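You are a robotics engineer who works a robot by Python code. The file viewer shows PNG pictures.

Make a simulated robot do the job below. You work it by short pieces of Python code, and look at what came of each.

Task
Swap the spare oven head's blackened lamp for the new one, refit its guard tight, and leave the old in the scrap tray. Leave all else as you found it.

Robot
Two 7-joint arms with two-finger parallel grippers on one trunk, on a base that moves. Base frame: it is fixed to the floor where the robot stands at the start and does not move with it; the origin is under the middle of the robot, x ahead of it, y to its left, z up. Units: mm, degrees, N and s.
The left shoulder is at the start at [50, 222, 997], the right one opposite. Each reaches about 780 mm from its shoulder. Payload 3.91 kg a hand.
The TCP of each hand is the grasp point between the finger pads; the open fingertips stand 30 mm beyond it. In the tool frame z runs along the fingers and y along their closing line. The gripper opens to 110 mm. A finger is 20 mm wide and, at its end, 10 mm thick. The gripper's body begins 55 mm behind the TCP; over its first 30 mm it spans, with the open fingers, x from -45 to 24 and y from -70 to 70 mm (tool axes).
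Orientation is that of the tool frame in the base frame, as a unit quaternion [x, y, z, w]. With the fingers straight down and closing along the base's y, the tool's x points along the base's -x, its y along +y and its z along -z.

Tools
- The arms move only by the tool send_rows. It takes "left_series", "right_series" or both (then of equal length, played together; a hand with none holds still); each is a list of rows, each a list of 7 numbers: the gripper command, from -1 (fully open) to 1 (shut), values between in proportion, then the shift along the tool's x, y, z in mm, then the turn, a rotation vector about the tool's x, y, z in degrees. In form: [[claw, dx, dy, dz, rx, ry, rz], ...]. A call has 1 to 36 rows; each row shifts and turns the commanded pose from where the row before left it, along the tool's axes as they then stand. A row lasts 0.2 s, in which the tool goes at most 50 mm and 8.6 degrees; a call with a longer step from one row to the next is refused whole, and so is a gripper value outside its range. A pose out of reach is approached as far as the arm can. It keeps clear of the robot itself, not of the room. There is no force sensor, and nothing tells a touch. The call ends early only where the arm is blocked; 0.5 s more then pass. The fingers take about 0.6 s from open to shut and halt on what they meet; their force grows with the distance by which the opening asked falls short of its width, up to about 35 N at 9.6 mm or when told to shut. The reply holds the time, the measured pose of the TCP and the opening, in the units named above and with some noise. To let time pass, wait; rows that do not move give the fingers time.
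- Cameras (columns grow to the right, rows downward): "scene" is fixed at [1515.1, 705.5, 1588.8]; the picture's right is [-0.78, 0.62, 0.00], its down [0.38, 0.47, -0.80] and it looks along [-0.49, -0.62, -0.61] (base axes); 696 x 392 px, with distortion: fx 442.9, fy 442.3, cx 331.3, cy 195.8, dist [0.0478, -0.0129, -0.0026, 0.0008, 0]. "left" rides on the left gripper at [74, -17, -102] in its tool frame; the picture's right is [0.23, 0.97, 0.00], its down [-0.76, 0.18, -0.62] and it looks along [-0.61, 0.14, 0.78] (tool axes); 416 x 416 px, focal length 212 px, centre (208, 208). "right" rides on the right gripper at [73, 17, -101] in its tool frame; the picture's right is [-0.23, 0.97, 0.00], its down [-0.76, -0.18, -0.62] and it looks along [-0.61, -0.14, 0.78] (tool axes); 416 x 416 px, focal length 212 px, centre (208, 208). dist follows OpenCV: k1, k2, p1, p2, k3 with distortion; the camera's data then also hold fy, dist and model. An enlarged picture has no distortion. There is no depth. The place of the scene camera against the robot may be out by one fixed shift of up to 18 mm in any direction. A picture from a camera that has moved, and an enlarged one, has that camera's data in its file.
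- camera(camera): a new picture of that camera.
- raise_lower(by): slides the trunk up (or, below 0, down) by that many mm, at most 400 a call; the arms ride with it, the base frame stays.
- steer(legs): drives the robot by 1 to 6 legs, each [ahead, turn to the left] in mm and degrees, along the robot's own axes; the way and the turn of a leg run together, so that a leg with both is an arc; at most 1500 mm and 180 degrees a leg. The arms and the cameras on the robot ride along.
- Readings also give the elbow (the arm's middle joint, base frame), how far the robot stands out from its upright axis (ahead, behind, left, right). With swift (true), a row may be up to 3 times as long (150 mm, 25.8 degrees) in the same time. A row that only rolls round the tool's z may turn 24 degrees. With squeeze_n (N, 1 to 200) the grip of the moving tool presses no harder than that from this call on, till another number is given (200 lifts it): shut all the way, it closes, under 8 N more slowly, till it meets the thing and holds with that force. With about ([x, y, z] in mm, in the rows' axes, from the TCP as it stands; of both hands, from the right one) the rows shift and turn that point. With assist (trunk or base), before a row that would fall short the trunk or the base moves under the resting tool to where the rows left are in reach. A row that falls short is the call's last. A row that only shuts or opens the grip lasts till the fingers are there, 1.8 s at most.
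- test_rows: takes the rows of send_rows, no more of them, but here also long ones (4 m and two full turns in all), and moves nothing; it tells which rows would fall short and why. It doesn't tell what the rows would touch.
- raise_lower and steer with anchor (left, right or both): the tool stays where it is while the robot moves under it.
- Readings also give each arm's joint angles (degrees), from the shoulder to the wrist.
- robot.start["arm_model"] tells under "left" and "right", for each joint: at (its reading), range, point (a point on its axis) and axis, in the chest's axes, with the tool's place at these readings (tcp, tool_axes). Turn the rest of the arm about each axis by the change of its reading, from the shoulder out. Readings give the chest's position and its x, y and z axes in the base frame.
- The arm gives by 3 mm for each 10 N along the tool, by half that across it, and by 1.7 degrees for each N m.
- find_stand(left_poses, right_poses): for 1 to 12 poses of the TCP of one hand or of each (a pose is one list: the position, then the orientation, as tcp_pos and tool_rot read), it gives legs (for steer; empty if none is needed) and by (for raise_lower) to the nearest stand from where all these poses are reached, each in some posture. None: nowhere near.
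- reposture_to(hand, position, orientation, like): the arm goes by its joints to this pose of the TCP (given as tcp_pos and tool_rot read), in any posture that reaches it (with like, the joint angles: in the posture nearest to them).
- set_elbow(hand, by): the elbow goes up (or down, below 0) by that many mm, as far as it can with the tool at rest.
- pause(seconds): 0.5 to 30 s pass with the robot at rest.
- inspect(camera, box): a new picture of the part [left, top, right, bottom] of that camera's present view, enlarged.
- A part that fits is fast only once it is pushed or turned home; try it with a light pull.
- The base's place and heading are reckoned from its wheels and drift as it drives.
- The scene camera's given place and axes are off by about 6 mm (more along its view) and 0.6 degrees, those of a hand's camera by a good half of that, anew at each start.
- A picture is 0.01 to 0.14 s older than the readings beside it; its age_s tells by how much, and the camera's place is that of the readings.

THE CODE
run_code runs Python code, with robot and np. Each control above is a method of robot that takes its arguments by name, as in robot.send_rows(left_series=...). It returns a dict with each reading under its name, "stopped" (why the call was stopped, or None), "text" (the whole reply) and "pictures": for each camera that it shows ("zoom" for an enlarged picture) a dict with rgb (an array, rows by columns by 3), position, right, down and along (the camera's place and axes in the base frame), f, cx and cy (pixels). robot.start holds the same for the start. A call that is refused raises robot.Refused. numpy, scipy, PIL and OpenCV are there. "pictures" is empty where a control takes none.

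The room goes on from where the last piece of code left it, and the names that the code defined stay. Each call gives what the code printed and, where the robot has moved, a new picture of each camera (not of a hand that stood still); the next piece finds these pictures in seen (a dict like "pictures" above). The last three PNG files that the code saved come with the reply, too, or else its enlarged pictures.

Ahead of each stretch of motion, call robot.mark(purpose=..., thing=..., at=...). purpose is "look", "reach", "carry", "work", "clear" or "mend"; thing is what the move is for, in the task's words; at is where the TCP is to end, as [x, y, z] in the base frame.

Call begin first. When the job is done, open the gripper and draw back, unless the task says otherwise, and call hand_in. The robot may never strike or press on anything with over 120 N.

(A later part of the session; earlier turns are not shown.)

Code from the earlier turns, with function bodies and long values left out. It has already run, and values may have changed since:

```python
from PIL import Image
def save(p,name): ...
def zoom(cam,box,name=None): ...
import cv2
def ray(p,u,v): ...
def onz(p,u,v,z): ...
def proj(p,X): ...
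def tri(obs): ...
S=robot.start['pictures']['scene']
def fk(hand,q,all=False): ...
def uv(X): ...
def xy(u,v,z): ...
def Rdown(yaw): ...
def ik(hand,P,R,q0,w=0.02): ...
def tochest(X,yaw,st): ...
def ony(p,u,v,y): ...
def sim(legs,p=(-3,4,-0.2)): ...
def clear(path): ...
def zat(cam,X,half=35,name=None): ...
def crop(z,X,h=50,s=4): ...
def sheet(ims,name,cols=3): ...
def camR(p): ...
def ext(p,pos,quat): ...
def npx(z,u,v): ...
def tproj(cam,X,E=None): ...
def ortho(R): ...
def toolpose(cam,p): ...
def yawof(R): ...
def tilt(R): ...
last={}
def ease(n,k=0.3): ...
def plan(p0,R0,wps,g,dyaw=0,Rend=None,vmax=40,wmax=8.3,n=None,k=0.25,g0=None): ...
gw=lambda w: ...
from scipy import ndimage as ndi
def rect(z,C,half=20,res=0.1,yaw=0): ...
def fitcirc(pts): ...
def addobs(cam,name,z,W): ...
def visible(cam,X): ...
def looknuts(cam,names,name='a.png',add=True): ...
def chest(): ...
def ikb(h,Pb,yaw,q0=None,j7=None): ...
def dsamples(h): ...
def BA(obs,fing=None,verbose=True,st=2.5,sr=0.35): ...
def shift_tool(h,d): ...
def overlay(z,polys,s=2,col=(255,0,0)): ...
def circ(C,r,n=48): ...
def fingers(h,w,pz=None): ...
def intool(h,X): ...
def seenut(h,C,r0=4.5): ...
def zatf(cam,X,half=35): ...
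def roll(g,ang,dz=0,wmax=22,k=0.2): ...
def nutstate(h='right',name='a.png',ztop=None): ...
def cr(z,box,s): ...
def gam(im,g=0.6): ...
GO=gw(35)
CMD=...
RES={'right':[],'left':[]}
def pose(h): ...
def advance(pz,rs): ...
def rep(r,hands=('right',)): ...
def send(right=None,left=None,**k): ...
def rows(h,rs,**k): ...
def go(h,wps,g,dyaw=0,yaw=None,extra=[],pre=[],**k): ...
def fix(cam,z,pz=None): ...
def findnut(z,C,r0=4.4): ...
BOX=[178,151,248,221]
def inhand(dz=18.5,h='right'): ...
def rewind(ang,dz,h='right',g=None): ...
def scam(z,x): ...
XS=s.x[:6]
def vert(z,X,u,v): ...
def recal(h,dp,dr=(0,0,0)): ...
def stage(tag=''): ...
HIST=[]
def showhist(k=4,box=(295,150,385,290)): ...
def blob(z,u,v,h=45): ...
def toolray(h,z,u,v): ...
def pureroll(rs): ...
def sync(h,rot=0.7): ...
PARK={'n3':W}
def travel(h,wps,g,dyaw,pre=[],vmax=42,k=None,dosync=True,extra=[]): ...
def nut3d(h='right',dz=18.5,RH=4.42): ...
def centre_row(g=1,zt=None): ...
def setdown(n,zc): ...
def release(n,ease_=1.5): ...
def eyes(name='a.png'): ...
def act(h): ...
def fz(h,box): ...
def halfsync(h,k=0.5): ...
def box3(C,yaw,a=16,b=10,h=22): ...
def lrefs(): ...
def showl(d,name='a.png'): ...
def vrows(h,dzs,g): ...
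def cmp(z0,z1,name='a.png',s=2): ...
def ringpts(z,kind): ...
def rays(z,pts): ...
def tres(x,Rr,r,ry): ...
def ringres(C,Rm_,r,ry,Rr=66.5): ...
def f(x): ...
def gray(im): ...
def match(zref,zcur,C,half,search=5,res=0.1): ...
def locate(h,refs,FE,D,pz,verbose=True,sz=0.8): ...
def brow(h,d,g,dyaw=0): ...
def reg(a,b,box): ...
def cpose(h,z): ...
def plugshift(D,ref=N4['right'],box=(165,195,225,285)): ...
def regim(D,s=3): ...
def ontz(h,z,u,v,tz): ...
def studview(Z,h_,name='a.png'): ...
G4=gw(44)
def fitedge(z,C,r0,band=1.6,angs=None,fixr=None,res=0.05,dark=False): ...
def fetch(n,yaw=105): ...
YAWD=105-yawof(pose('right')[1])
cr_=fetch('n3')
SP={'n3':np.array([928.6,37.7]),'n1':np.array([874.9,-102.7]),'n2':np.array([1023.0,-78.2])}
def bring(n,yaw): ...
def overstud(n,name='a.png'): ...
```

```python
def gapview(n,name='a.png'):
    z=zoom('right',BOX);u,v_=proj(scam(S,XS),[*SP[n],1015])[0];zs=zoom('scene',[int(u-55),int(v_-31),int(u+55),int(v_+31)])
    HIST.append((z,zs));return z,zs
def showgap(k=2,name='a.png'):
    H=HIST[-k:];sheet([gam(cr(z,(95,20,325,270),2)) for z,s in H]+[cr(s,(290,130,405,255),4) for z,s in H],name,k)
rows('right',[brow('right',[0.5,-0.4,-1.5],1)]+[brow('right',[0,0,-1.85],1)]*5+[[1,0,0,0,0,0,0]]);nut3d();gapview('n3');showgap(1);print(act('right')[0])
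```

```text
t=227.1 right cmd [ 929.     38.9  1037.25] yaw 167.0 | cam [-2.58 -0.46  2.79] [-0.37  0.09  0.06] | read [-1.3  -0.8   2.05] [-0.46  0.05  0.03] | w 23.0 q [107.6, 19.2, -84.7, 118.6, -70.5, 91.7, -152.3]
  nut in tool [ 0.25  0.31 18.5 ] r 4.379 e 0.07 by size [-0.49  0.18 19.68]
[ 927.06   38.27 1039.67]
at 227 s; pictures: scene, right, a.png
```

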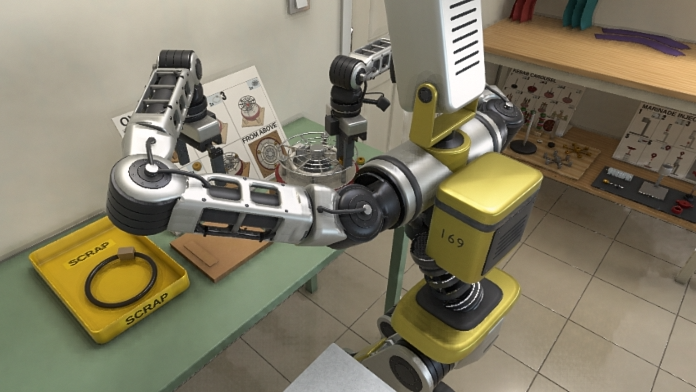

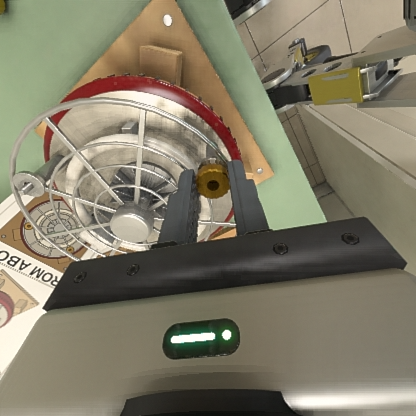

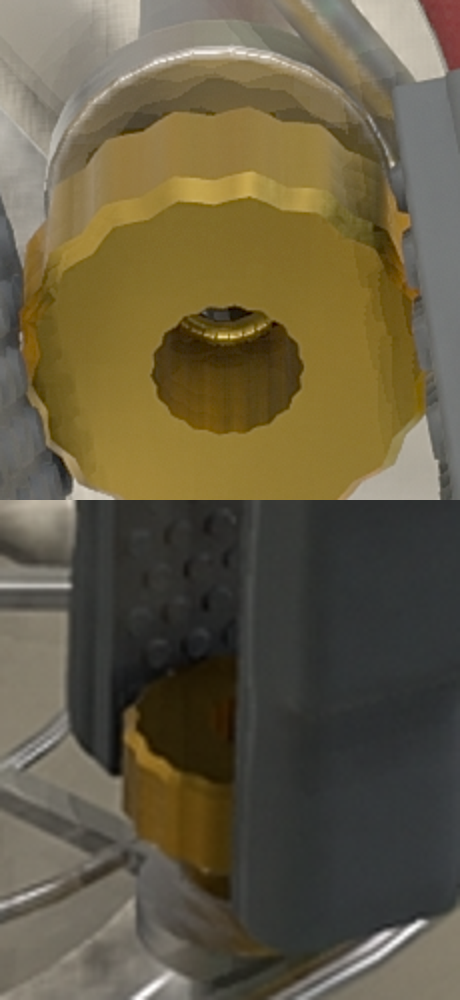

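```python
c=SP['n3'];robot.mark(purpose='work',thing='guard nut (near): screw tight',at=[c[0],c[1],1037])
rows('right',roll(1,350,dz=0.5,wmax=23.5,k=0.15));nut3d();gapview('n3')
rows('right',[[1,0,0,-1.0,0,0,0],[GO,0,0,0,0,0,0]]+roll(GO,-350,wmax=23.5,k=0.15));cr_=centre_row(GO);gapview('n3');showgap(3)
```

```text
t=231.1 right cmd [ 929.     38.9  1036.75] yaw 177.0 | cam [-1.24 -0.02  3.43] [-0.41 -0.23  0.26] | read [-0.2  -0.9   1.75] [-0.46 -0.22  0.25] | w 22.3 q [158.3, 1.8, -131.1, 118.7, -23.2, 49.8, 158.9]
  nut in tool [ 0.91  0.28 18.5 ] r 4.385 e 0.05 by size [ 0.29  0.17 19.51]
t=235.6 right cmd [ 929.     38.9  1037.75] yaw 167.0 | cam [-0.97 -1.23  0.23] [-0.03 -0.1   0.02] | read [-0.3  -0.8   0.65] [-0.01 -0.11 -0.09] | w 35.4 q [103.7, 18.8, -81.6, 118.5, -72.5, 94.6, -151.3]
  nut in tool [ 0.56  0.05 18.5 ] r 4.398 e 0.05 by size [ 0.17 -0.02 19.14]
at 236 s; pictures: scene, right, a.png
```

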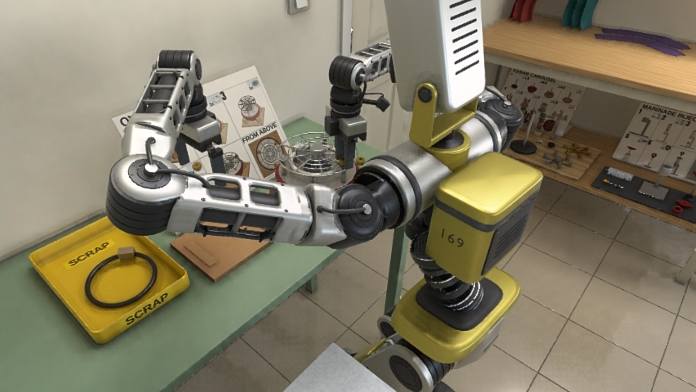

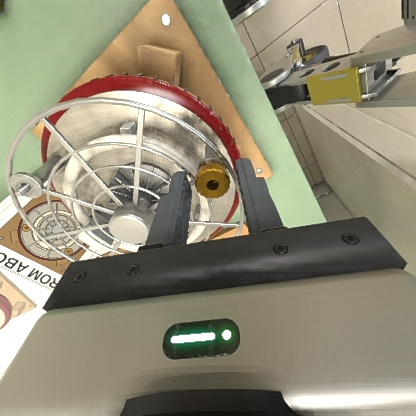

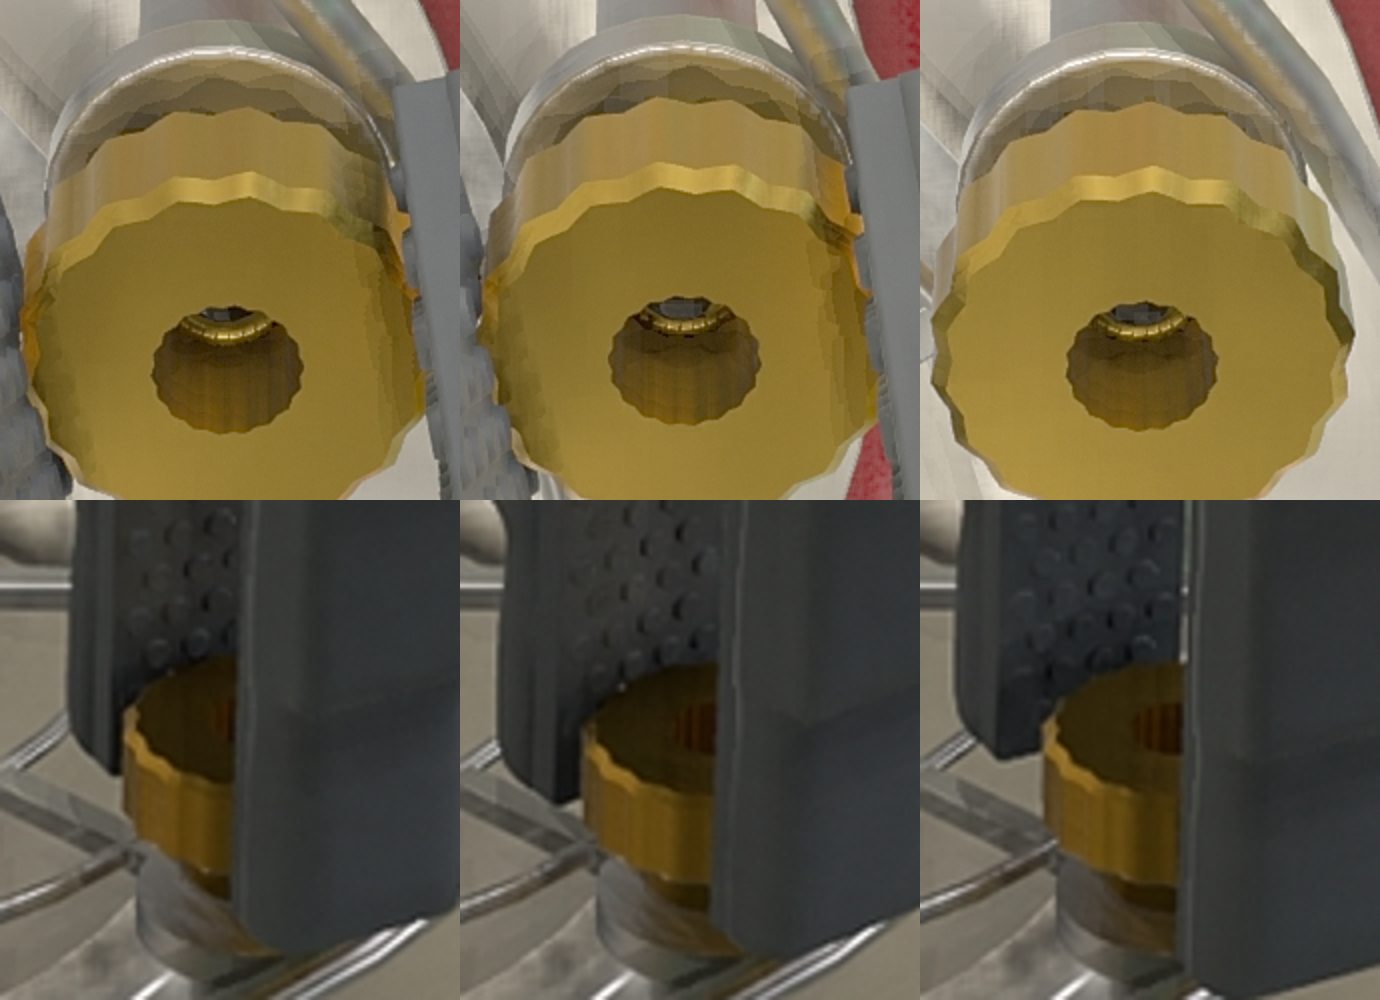

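```python
def pre_(cr_): return [cr_] if np.any(cr_[1:]) else []
rows('right',pre_(cr_)+[[1,0,0,0,0,0,0]]+roll(1,350,dz=1.0,wmax=23.5,k=0.15));nut3d();gapview('n3')
rows('right',[[GO,0,0,0,0,0,0]]+roll(GO,-350,wmax=23.5,k=0.15));cr_=centre_row(GO)
rows('right',pre_(cr_)+[[1,0,0,0,0,0,0]]);gapview('n3')
rows('right',roll(1,345,dz=1.0,wmax=23.5,k=0.2));nut3d();gapview('n3');showgap(3)
```

```text
t=240.0 right cmd [ 929.     38.9  1036.75] yaw 177.0 | cam [-1.22 -0.59  1.6 ] [-0.23  0.14 -0.37] | read [-0.9  -1.2   0.55] [-0.11  0.12 -0.32] | w 23.2 q [156.2, 3.0, -129.6, 118.5, -26.2, 50.9, 162.3]
  nut in tool [ 0.47  0.26 18.5 ] r 4.409 e 0.05 by size [ 0.27  0.22 18.82]
t=244.5 right cmd [ 929.     38.9  1036.75] yaw 167.0 | cam [-0.97  0.76  0.93] [-0.1  -0.07 -0.07] | read [-0.8  -0.9   1.45] [-0.01 -0.11 -0.09] | w 35.3 q [103.0, 18.8, -81.2, 118.9, -73.1, 95.1, -150.8]
  nut in tool [-0.29 -0.59 18.5 ] r 4.418 e 0.07 by size [-0.32 -0.6  18.56]
t=245.2 right cmd [ 928.81   38.08 1036.75] yaw 167.0 | cam [-1.12  0.72 -0.31] [-0.1  -0.04  0.13] | read [-0.31 -0.48  0.05] [-0.14 -0.21  0.03] | w 23.9 q [102.8, 18.8, -81.3, 118.7, -73.3, 95.0, -151.2]
t=249.4 right cmd [ 928.81   38.08 1035.75] yaw -178.0 | cam [-1.2   0.19 -0.94] [-0.21 -0.25 -0.07] | read [-1.21  1.02  0.05] [-0.11 -0.23 -0.17] | w 23.9 q [154.3, 4.5, -128.2, 118.9, -29.6, 51.3, 159.9]
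  nut in tool [-0.11  0.11 18.5 ] r 4.445 e 0.05 by size [ 0.33  0.19 17.79]
at 249 s; pictures: scene, right, a.png
```

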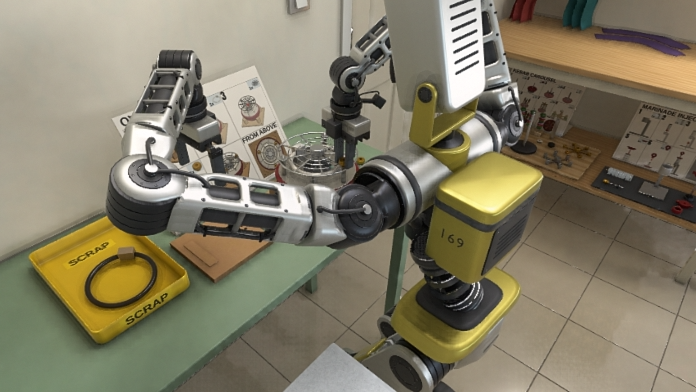

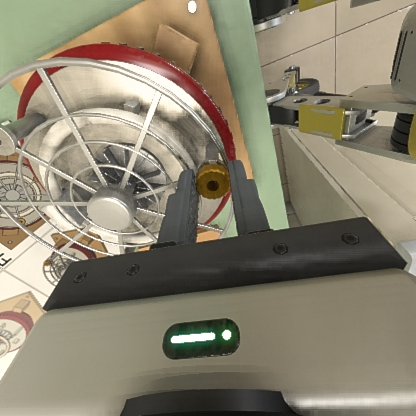

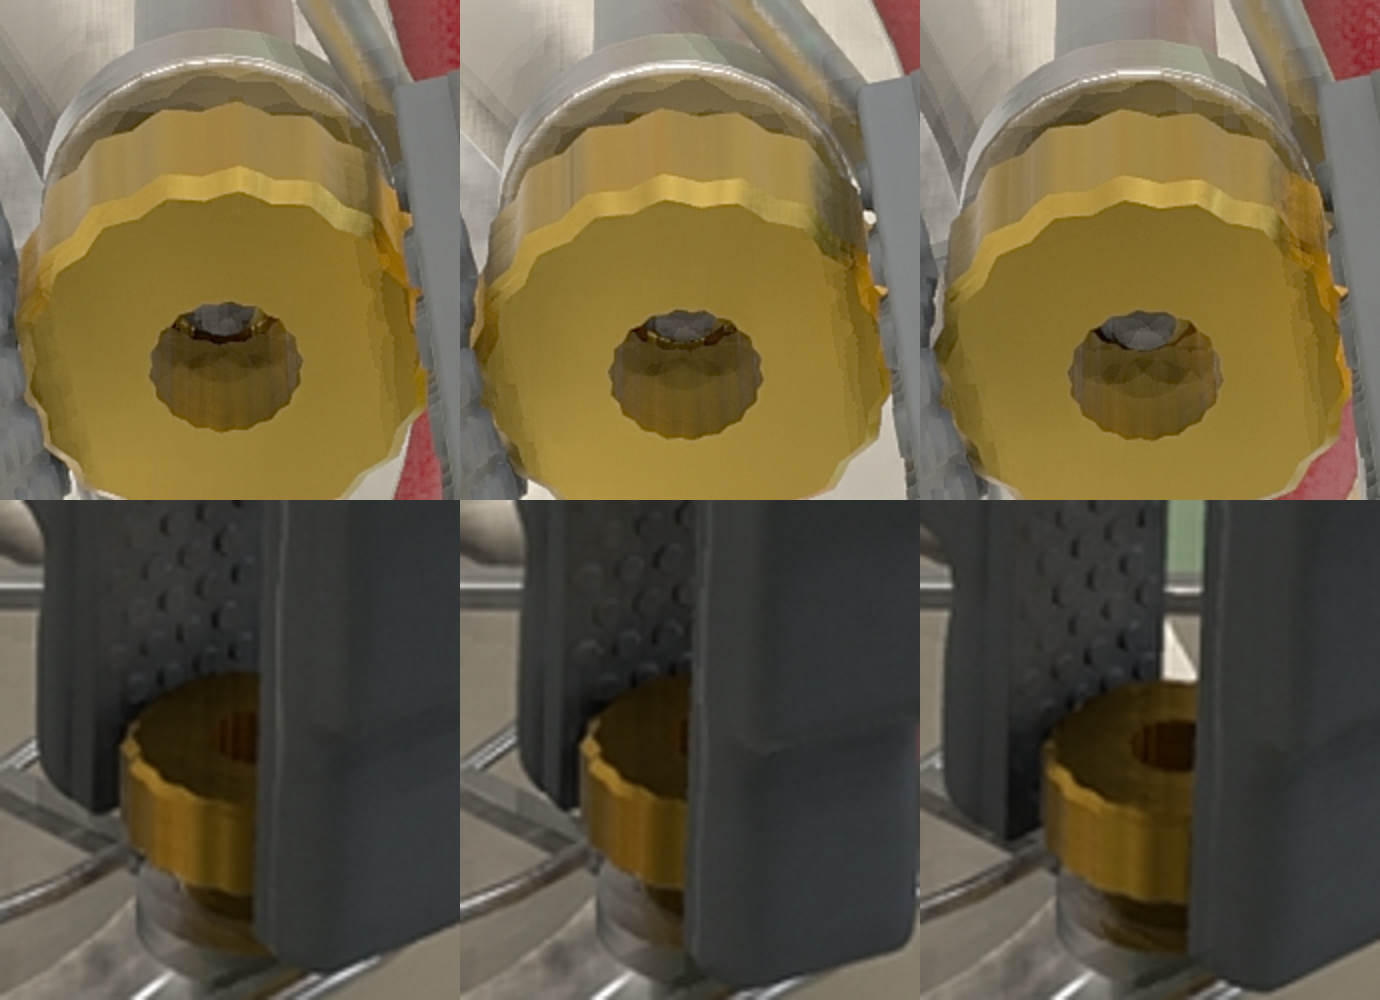

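```python
def knurl():
    pz=(np.zeros(3),Rdown(0));z=fix('right',zoom('right',BOX),pz);W,r_,e,_=findnut(z,[0,0,-18.5]);im,_=rect(z,W,14,0.05);g=np.log(im.astype(np.float32).mean(2)+15)
    an=np.radians(np.r_[np.arange(-50,50,.25),np.arange(135,225,.25)]);rs=np.arange(11.0,13.0,.05)/.05
    return ndi.map_coordinates(g,[279.5-np.outer(np.sin(an),rs),279.5+np.outer(np.cos(an),rs)],order=1),an
def phase(N=18):
    pr,an=knurl();k=an<1.2;v=pr[k];v=v-ndi.gaussian_filter1d(v,40,axis=0,mode='nearest');w=np.hanning(k.sum())
    return (v*(w*np.exp(-1j*N*an[k]))[:,None]).sum(0)
def slip(F0,F1,N=18): return -np.degrees(np.angle((F1*np.conj(F0)).sum()))/N
print([ (N,round(float(np.abs(phase(N)).sum()))) for N in (14,16,18,20,22,24)])
rows('right',[[GO,0,0,-0.5,0,0,0]]+roll(GO,-150,wmax=23.5,k=0.2));cr_=centre_row(GO)
rows('right',pre_(cr_)+[[1,0,0,0,0,0,0]]);F0=phase();gapview('n3')
def yawlag(): x=RES['right'][-1];return (x[9]+x[12])/2
def tighten(step=7.5,nmax=14,first=0):
    F=phase();tot=0;sl=0
    for i in range(nmax):
        a=first if (i==0 and first) else step;k=int(np.ceil(a/8))
        r=robot.send_rows(right_series=[[1,0,0,0,0,0,a/k]]*k);CMD['right']=advance(CMD['right'],[[1,0,0,0,0,0,a]])
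        import io,contextlib
        with contextlib.redirect_stdout(io.StringIO()): rep(r)
        F1=phase();s_=slip(F,F1);F=F1;tot+=a;sl+=s_
        print(f' turned {tot:.1f} lag {yawlag():.2f} slip {s_:.2f} total slip {sl:.2f} w {last["right_width"]} stop {r["stopped"]}')
        if abs(sl)>3.5 or yawlag()>1.3 or r['stopped']:break
    return tot
tighten(first=15,nmax=12);gapview('n3');showgap(2)
```

```text
[(14, 225), (16, 353), (18, 407), (20, 348), (22, 224), (24, 128)]
t=251.9 right cmd [ 928.81   38.08 1036.25] yaw -28.0 | cam [-1.62 -0.6   1.37] [-0.37 -0.41  0.01] | read [-1.01 -0.28  1.15] [-0.31 -0.28 -0.02] | w 34.7 q [126.2, 18.1, -102.7, 119.0, -59.7, 74.1, 35.1]
  nut in tool [ 1.31  0.2  18.5 ] r 4.409 e 0.06 by size [ 1.12  0.17 18.81]
t=252.6 right cmd [ 929.71   37.6  1036.25] yaw -28.0 | cam [-2.52 -0.04  1.37] [-0.37 -0.41  0.12] | read [-1.91  0.3   1.15] [-0.31 -0.28  0.09] | w 22.9 q [126.2, 18.1, -102.7, 119.1, -59.7, 74.1, 35.0]
 turned 15.0 lag 0.21 slip -3.77 total slip -3.77 w 22.8 stop None
at 253 s; pictures: scene, right, a.png
```

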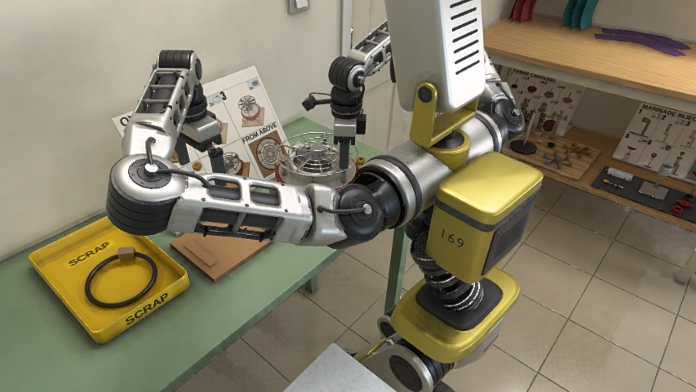

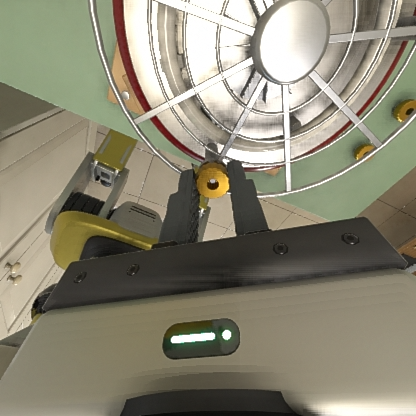

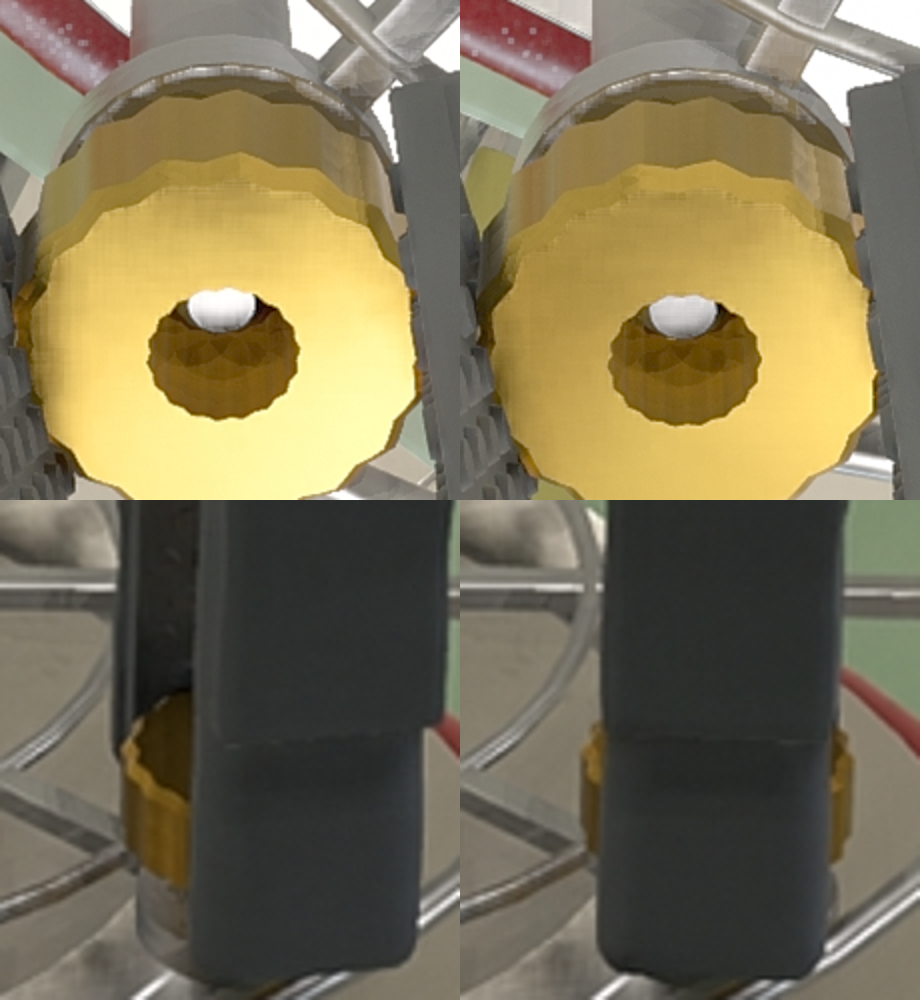

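```python
tighten(step=6,nmax=10);gapview('n3');showgap(2)
```

```text
turned 6.0 lag 0.22 slip -0.05 total slip -0.05 w 22.8 stop None
 turned 12.0 lag 0.19 slip -0.16 total slip -0.21 w 22.8 stop None
 turned 18.0 lag 0.13 slip -0.15 total slip -0.36 w 22.8 stop None
 turned 24.0 lag 0.28 slip -0.17 total slip -0.53 w 22.8 stop None
 turned 30.0 lag 0.60 slip -0.09 total slip -0.62 w 22.8 stop None
 turned 36.0 lag 1.03 slip 3.71 total slip 3.09 w 22.8 stop None
 turned 42.0 lag 0.80 slip -6.72 total slip -3.63 w 22.8 stop None
at 257 s; pictures: scene, right, a.png
```

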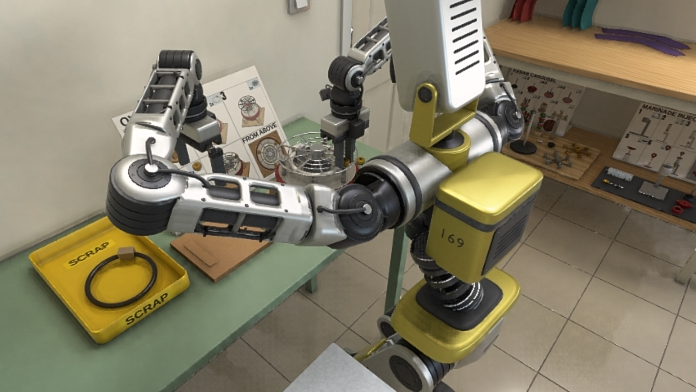

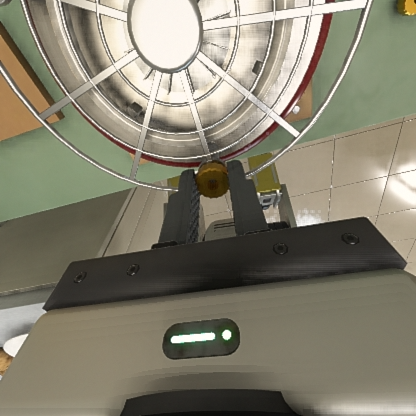

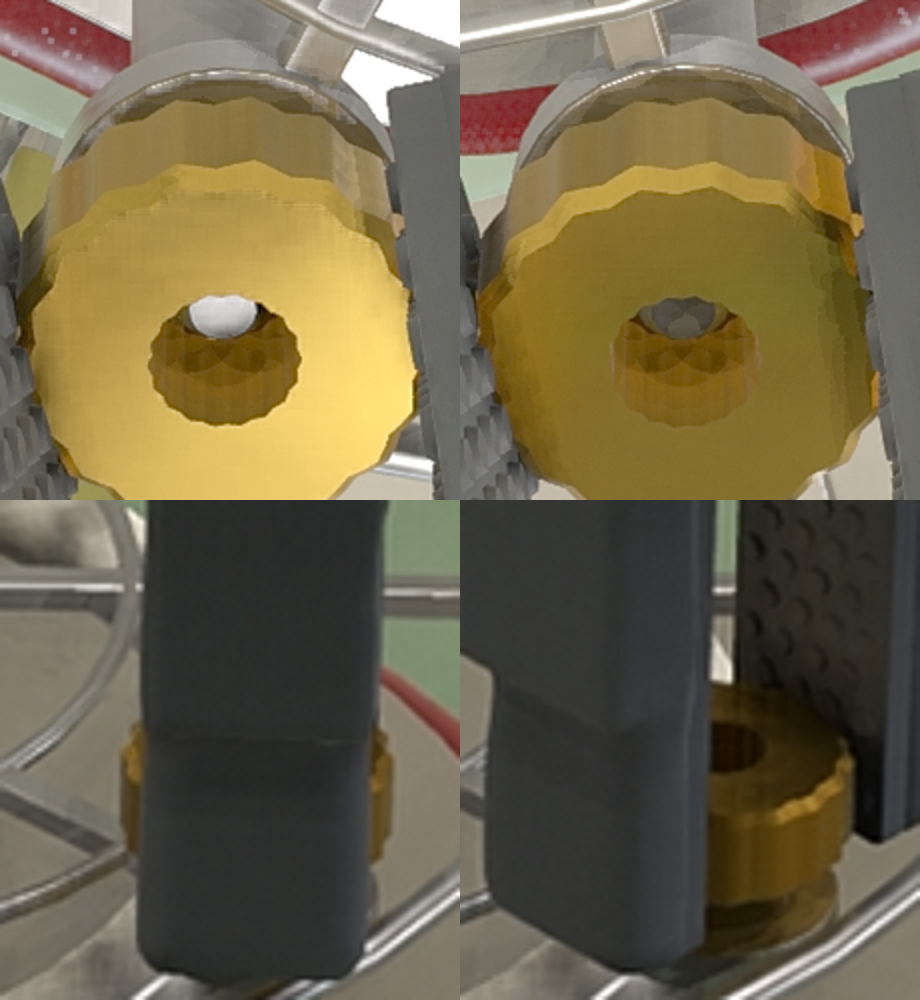

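```python
def phase(N=18,z=None):
    pz=(np.zeros(3),Rdown(0));z=fix('right',z or zoom('right',BOX),pz);W,r_,e,_=findnut(z,[0,0,-18.5]);im,_=rect(z,W,20,0.05);g=np.log(im.astype(np.float32)+15)
    an=np.radians(np.arange(-45,35,.25));rs=np.arange(10.5,19,.05)/.05
    pr=np.stack([ndi.map_coordinates(cv2.GaussianBlur(g[...,k],(0,0),1.5),[399.5-np.outer(np.sin(an),rs),399.5+np.outer(np.cos(an),rs)],order=1) for k in range(3)],-1)
    v=np.linalg.norm(np.gradient(pr,axis=1),axis=2)[:,:60];v=v/(ndi.gaussian_filter(v,(30,20))+0.002);v=v-ndi.gaussian_filter1d(v,40,axis=0,mode='nearest')
    return (v*(np.hanning(len(an))*np.exp(-1j*N*an))[:,None]).sum(0)
Fs=[phase(z=h[0]) for h in HIST[-3:]];print(slip(Fs[0],Fs[1]),slip(Fs[1],Fs[2]))
tighten(step=5,nmax=6);gapview('n3');showgap(2)
```

```text
-3.2468060608513754 0.12152398001595913
 turned 5.0 lag 1.03 slip 0.56 total slip 0.56 w 22.4 stop None
 turned 10.0 lag 0.98 slip 4.88 total slip 5.44 w 23.2 stop None
at 259 s; pictures: scene, right, a.png
```

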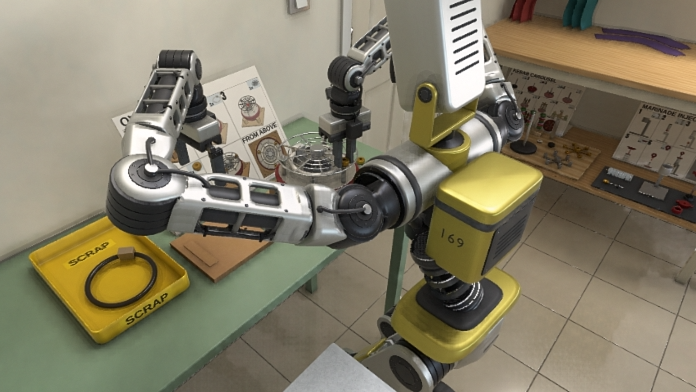

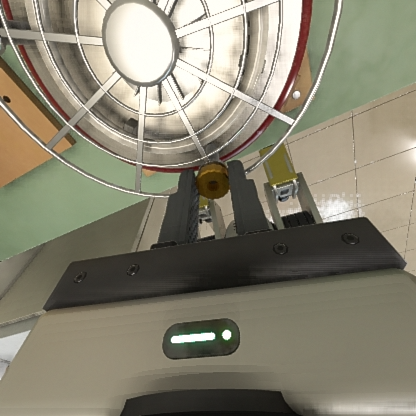

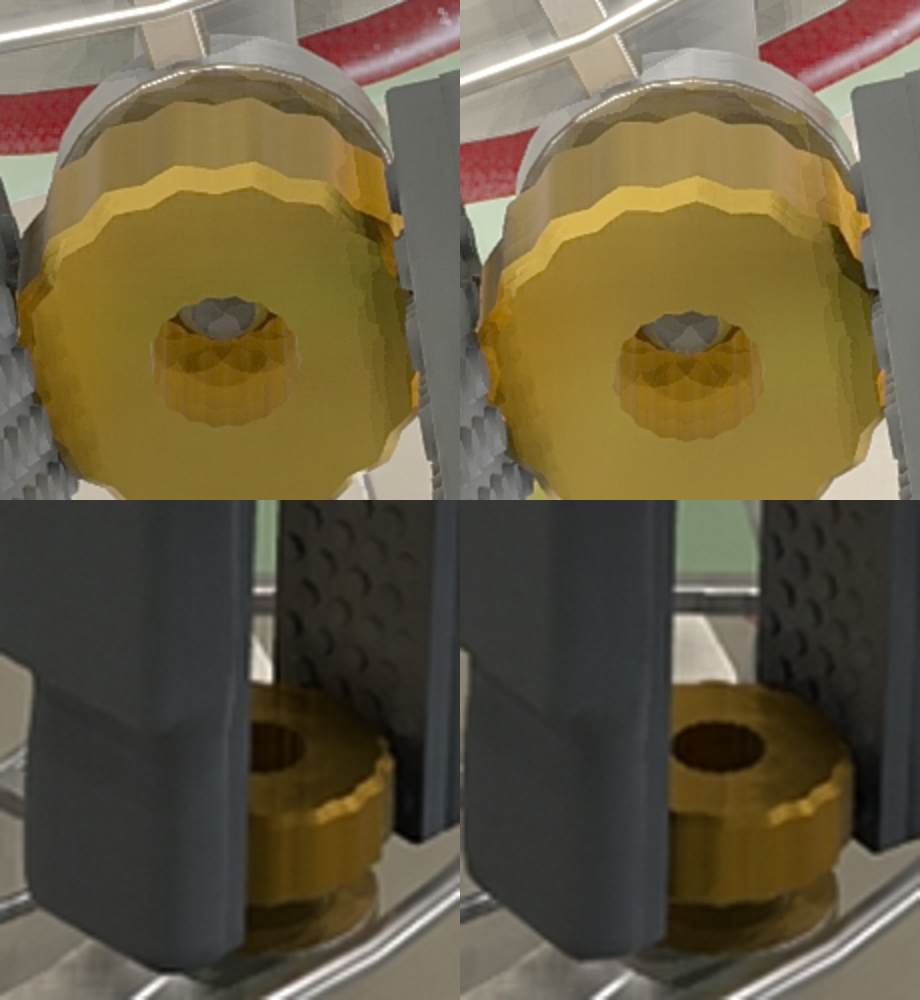

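```python
tighten(step=6,nmax=1);nut3d();gapview('n3');showgap(2)
```

```text
turned 6.0 lag 0.71 slip 6.10 total slip 6.10 w 23.7 stop None
  nut in tool [-0.32  0.3  18.5 ] r 4.411 e 0.06 by size [-0.48  0.27 18.75]
at 259 s; pictures: scene, right, a.png
```

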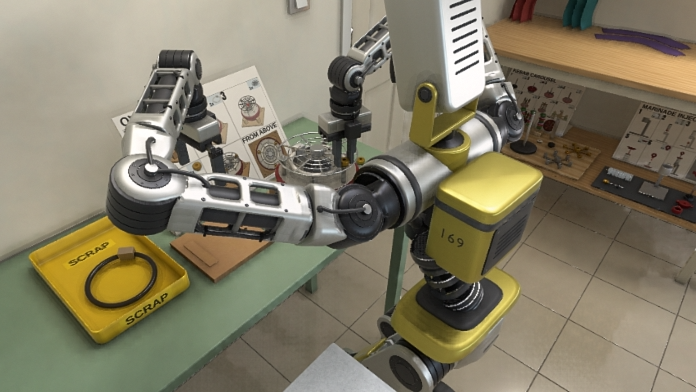

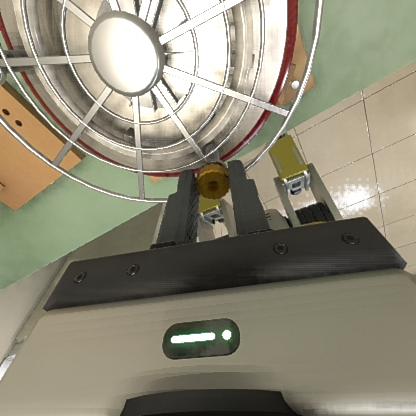

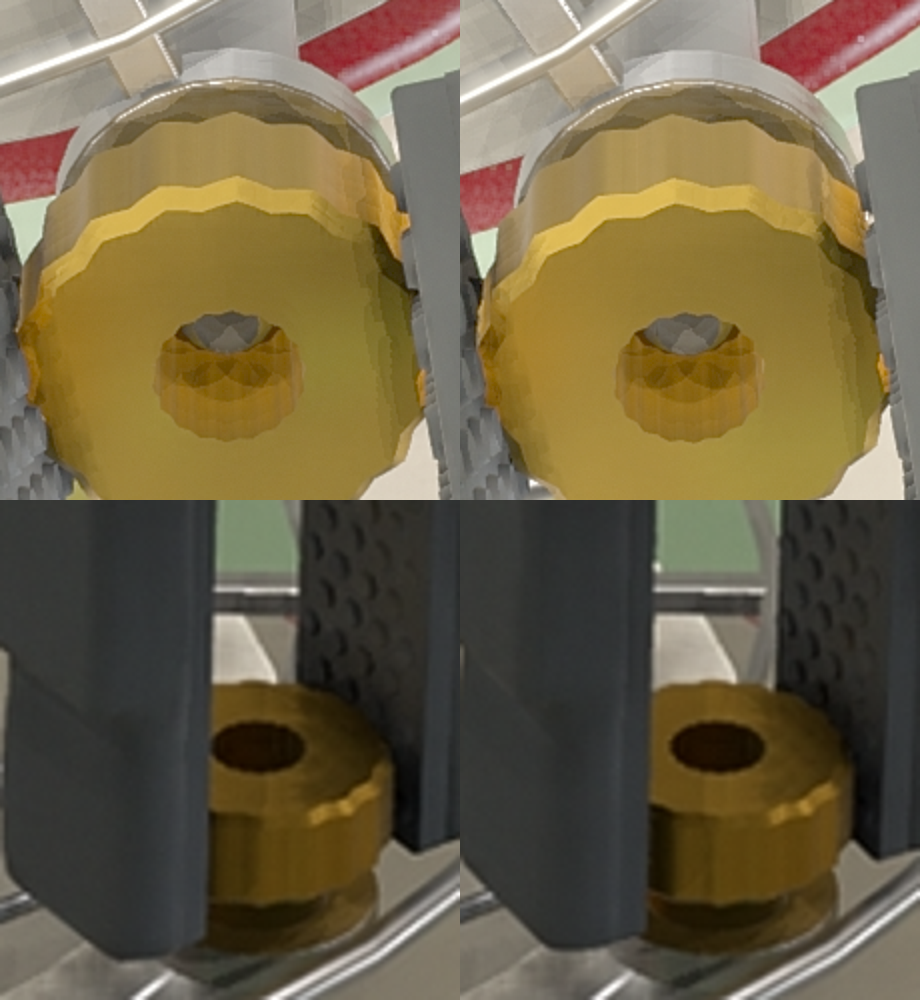

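```python
p,R=pose('right');robot.mark(purpose='clear',thing='guard nut (near)',at=[p[0],p[1],p[2]+14])
rows('right',[[G4,0,0,0,0,0,0]]);gapview('n3')
YAWD=(105-yawof(pose('right')[1]))%360;print(YAWD);cr_=fetch('n2');print(cr_)
```

```text
t=260.2 right cmd [ 929.71   37.6  1036.25] yaw -101.0 | cam [-0.61 -0.28 -0.51] [-0.31  0.05  0.2 ] | read [-0.21  0.1   0.85] [-0.31  0.19  0.13] | w 43.5 q [139.3, 13.4, -114.6, 118.5, -48.6, 63.3, 99.1]
205.9999999999998
t=266.4 right cmd [722.05 -49.26 906.  ] yaw 105.0 | cam [0.69 0.08 1.37] [-0.41  0.11  0.18] | read [-1.75  0.06  1.3 ] [-0.34  0.12  0.11] | w 43.5 q [102.8, 59.3, -110.7, 123.3, -90.2, 78.3, -127.9]
nut at [721.63 -49.08 864.5 ] 4.441082358316583 0.05183875850980329
t=267.5 right cmd [721.63 -49.08 883.3 ] yaw 105.1 | cam [-0.18 -1.19  0.75] [ 0.   -0.21  0.07] | read [ 0.27 -1.32 -0.2 ] [ 0.02 -0.16  0.04] | w 35.6 q [99.5, 58.8, -111.9, 122.1, -93.1, 75.4, -128.1]
  nut in tool [ 1.23  0.85 18.5 ] r 4.433 e 0.06 by size [ 1.45  0.89 18.14]
[0.34545454545454546, np.float64(1.138982676692576), np.float64(0.6167121053148882), 0, 0, 0, 0]
at 268 s; pictures: scene, right, a.png
```

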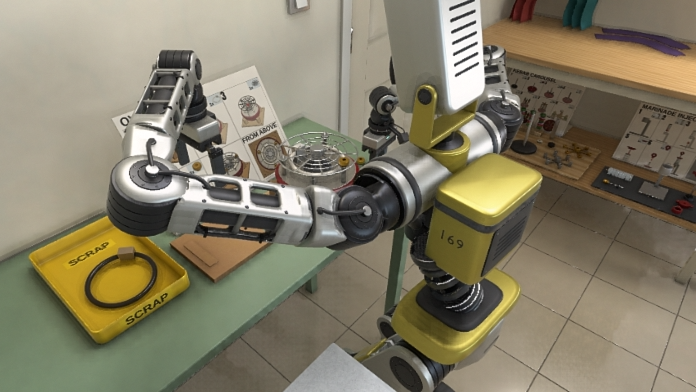

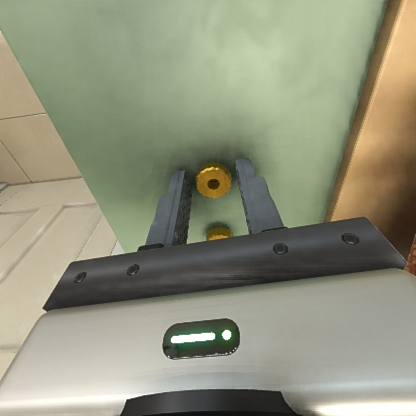

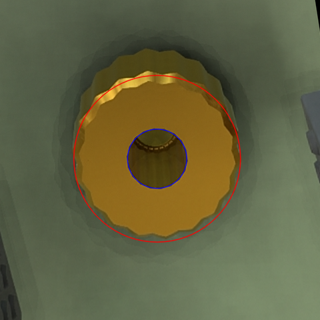

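```python
rows('right',[cr_])
if bring('n2',163.5): d=overstud('n2')
```

```text
t=268.0 right cmd [721.93 -47.82 883.3 ] yaw 105.1 | cam [-0.53 -0.58 -1.18] [-0.13 -0.24 -0.02] | read [-0.33 -0.58 -0.7 ] [ 0.02 -0.16 -0.12] | w 35.6 q [99.3, 58.9, -112.0, 122.6, -93.5, 75.4, -127.6]
t=268.6 right cmd [721.93 -47.82 883.3 ] yaw 105.1 | cam [-0.41 -0.57 -1.49] [-0.12 -0.25 -0.01] | read [-0.23 -0.58 -0.9 ] [ 0.02 -0.16 -0.12] | w 22.4 q [99.3, 58.9, -112.0, 122.6, -93.5, 75.3, -127.6]
  nut in tool [-1.47  0.07 18.5 ] r 4.477 e 0.07 by size [-0.44  0.25 16.89]
t=273.4 right cmd [1023.   -78.2 1053. ] yaw 163.5 | cam [-0.17 -0.53  0.08] [-0.15 -0.22  0.22] | read [-1.3 -0.7  0.3] [-0.15 -0.21  0.17] | w 22.2 q [109.5, 0.7, -92.3, 77.6, -70.7, 91.9, -172.5]
  nut in tool [-1.54  0.07 18.5 ] r 4.471 e 0.07 by size [-0.64  0.23 17.08]
 act [1022.27  -78.82 1053.19] eyelet [1022.63  -78.26 1002.8 ] e 0.16 free fit [1022.94  -78.53 1002.8 ] r 11.73 | nut bottom [1023.47  -79.07 1020.11] | stud - nut [-0.45  1.21] tool [0.77 1.04]
at 273 s; pictures: scene, right, a.png
```

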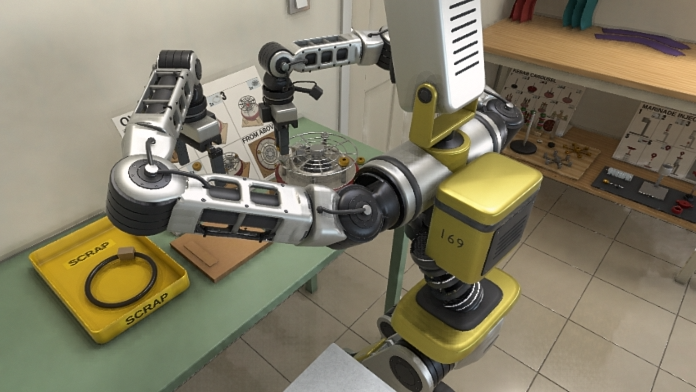

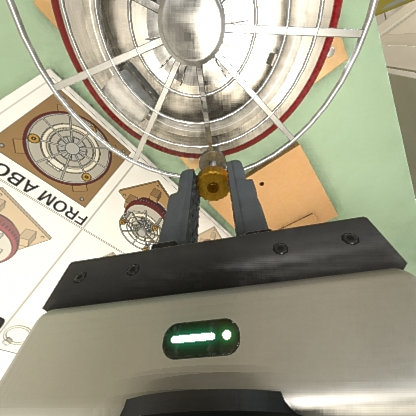

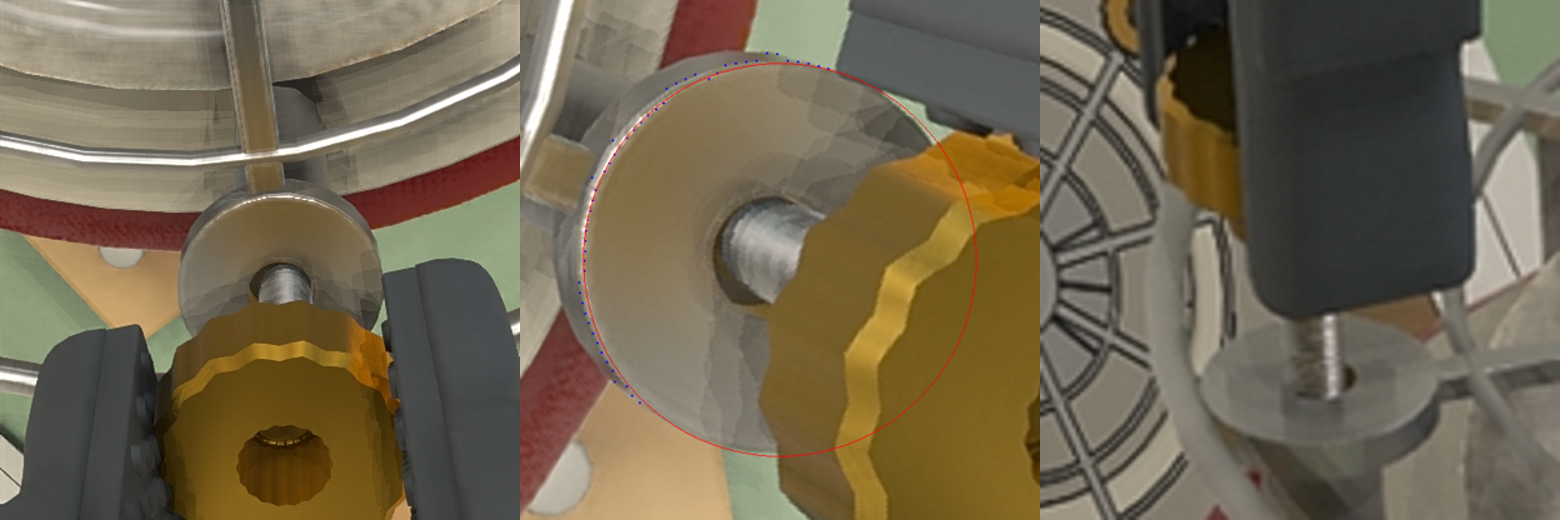

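```python
def scheck(n,d,ztop,name='a.png',s=6):
    u,v_=proj(scam(S,XS),[*SP[n],1015])[0];zs=scam(zoom('scene',[int(u-55),int(v_-31),int(u+55),int(v_+31)]),XS);c=SP[n];m=c-d
    im=overlay(zs,[circ([*(c-0.4),1002.8],11.35),circ([*c,1002.8],3),circ([*c,1011],3),circ([*m,ztop-1],12.4),circ([*m,ztop-11.5],12.4)],s);im.crop((283*s,120*s,413*s,260*s)).save(name)
scheck('n2',np.array([-0.7,1.4]),1036.1)
```

```text
at 273 s; pictures: a.png
```

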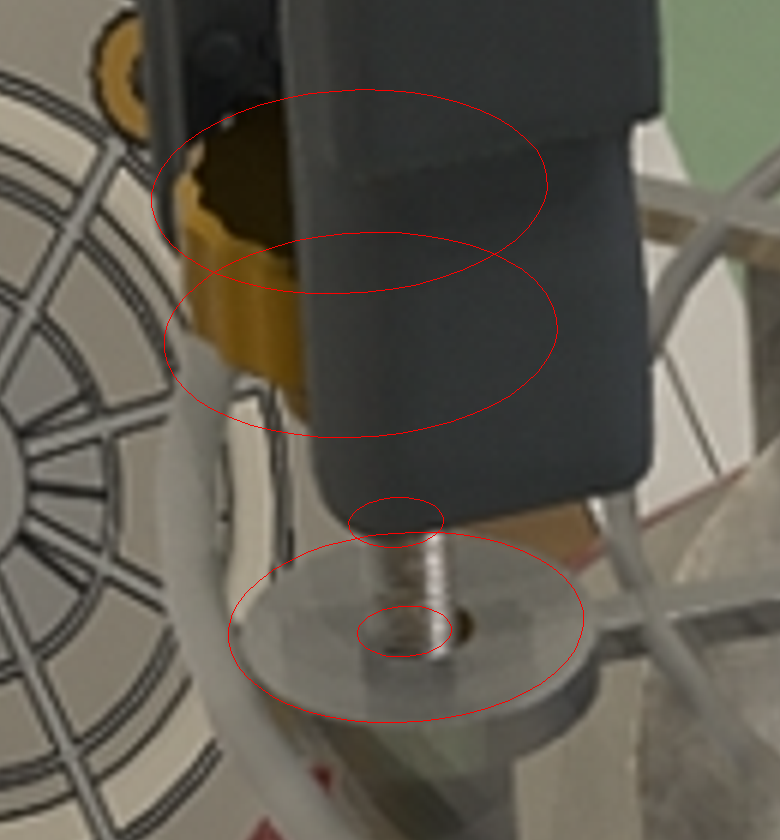

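```python
rows('right',[brow('right',[0.1,0.5,-2.0],1),brow('right',[0.1,0.35,-2.2],1),brow('right',[0,0,-1.5],1),[1,0,0,0,0,0,0]]);d=overstud('n2');scheck('n2',np.zeros(2),1031,'b.png')
```

```text
t=274.2 right cmd [1023.2   -77.35 1047.3 ] yaw 163.5 | cam [-1.36  0.74 -1.38] [-0.22 -0.21  0.26] | read [-2.    1.05 -0.7 ] [-0.15 -0.21  0.17] | w 22.2 q [108.9, 1.0, -92.6, 78.7, -71.2, 91.2, -171.9]
  nut in tool [-1.54  0.07 18.5 ] r 4.477 e 0.05 by size [-0.53  0.25 16.91]
 act [1021.52  -76.46 1046.26] eyelet [1022.03  -77.76 1002.8 ] e 0.13 free fit [1022.29  -77.81 1002.8 ] r 11.58 | nut bottom [1022.68  -76.7  1013.26] | stud - nut [-0.25 -0.66] tool [ 0.05 -0.7 ]
at 274 s; pictures: scene, right, a.png, b.png
```

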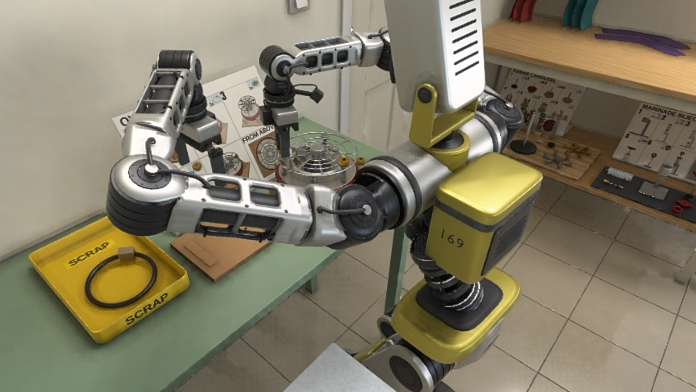

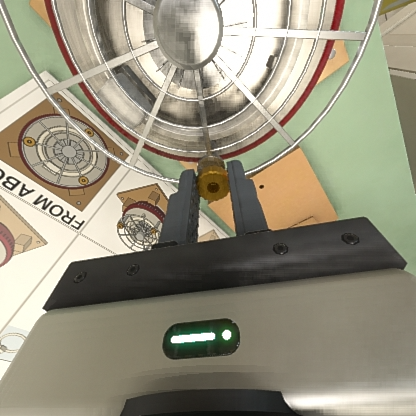

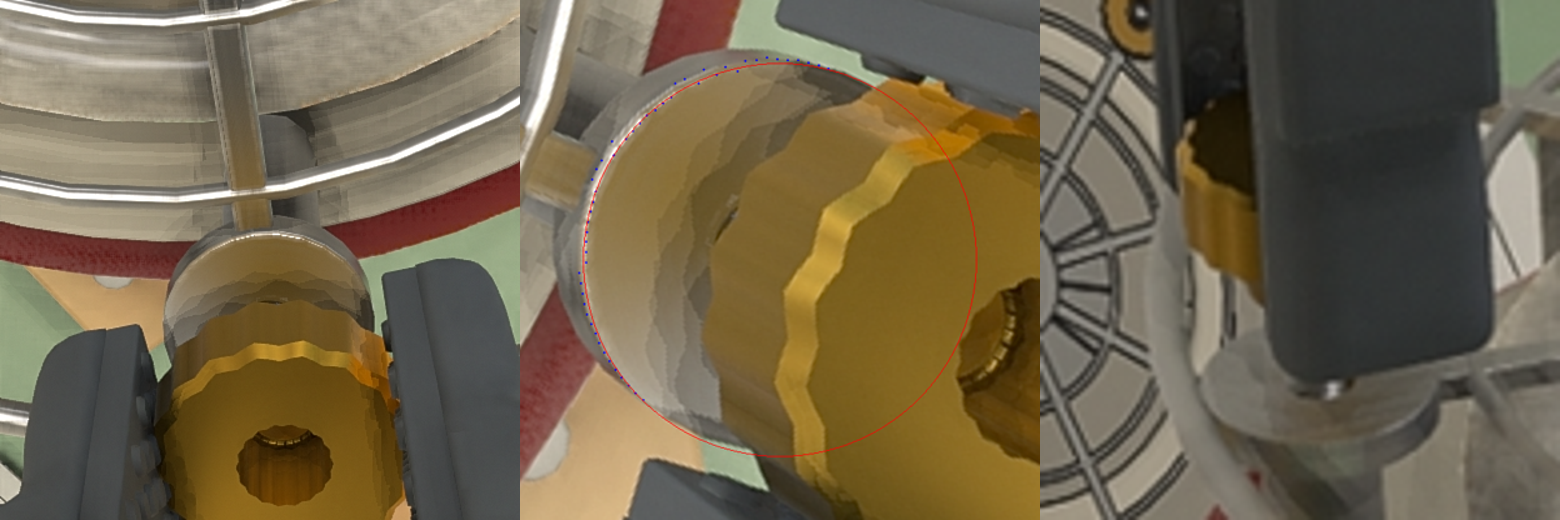

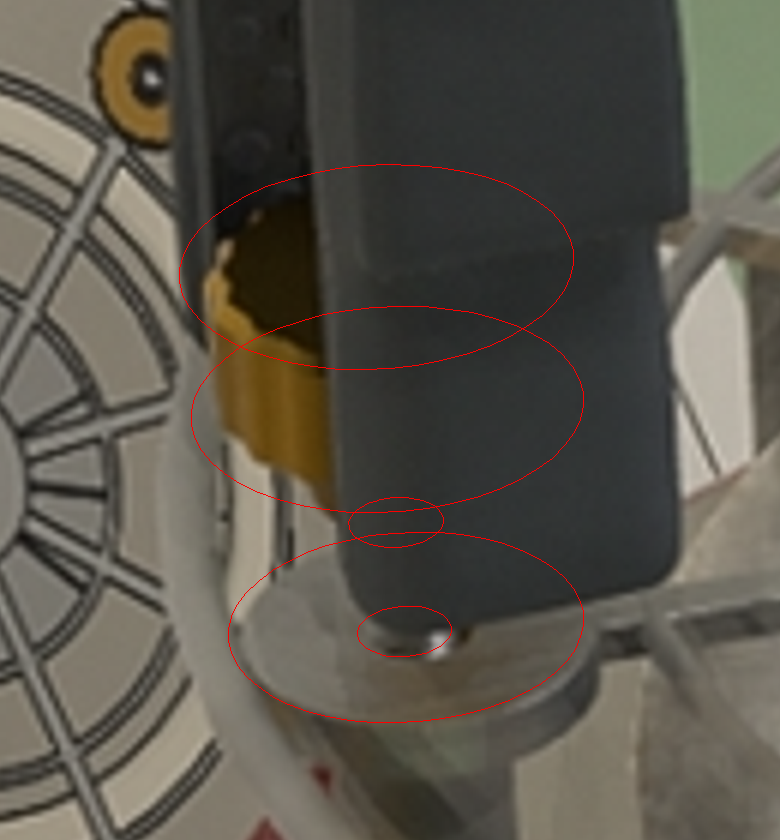

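```python
rows('right',[brow('right',[0.55,-0.9,0],1),brow('right',[0,0,-1.2],1),brow('right',[0,0,-1.6],1),brow('right',[0,0,-1.7],1)]);nut3d();gapview('n2');showgap(1);print(act('right')[0]);scheck('n2',np.zeros(2),1026,'b.png')
```

```text
t=275.4 right cmd [1023.75  -78.25 1042.8 ] yaw 163.5 | cam [0.05 1.14 0.73] [-0.09 -0.11  0.15] | read [-0.15 -0.55 -0.2 ] [-0.13 -0.1   0.17] | w 22.2 q [108.5, 0.6, -92.9, 78.2, -71.5, 91.0, -172.0]
  nut in tool [-1.54  0.07 18.5 ] r 4.478 e 0.07 by size [-0.5   0.25 16.87]
[1023.7   -77.96 1043.06]
at 275 s; pictures: scene, right, a.png, b.png
```

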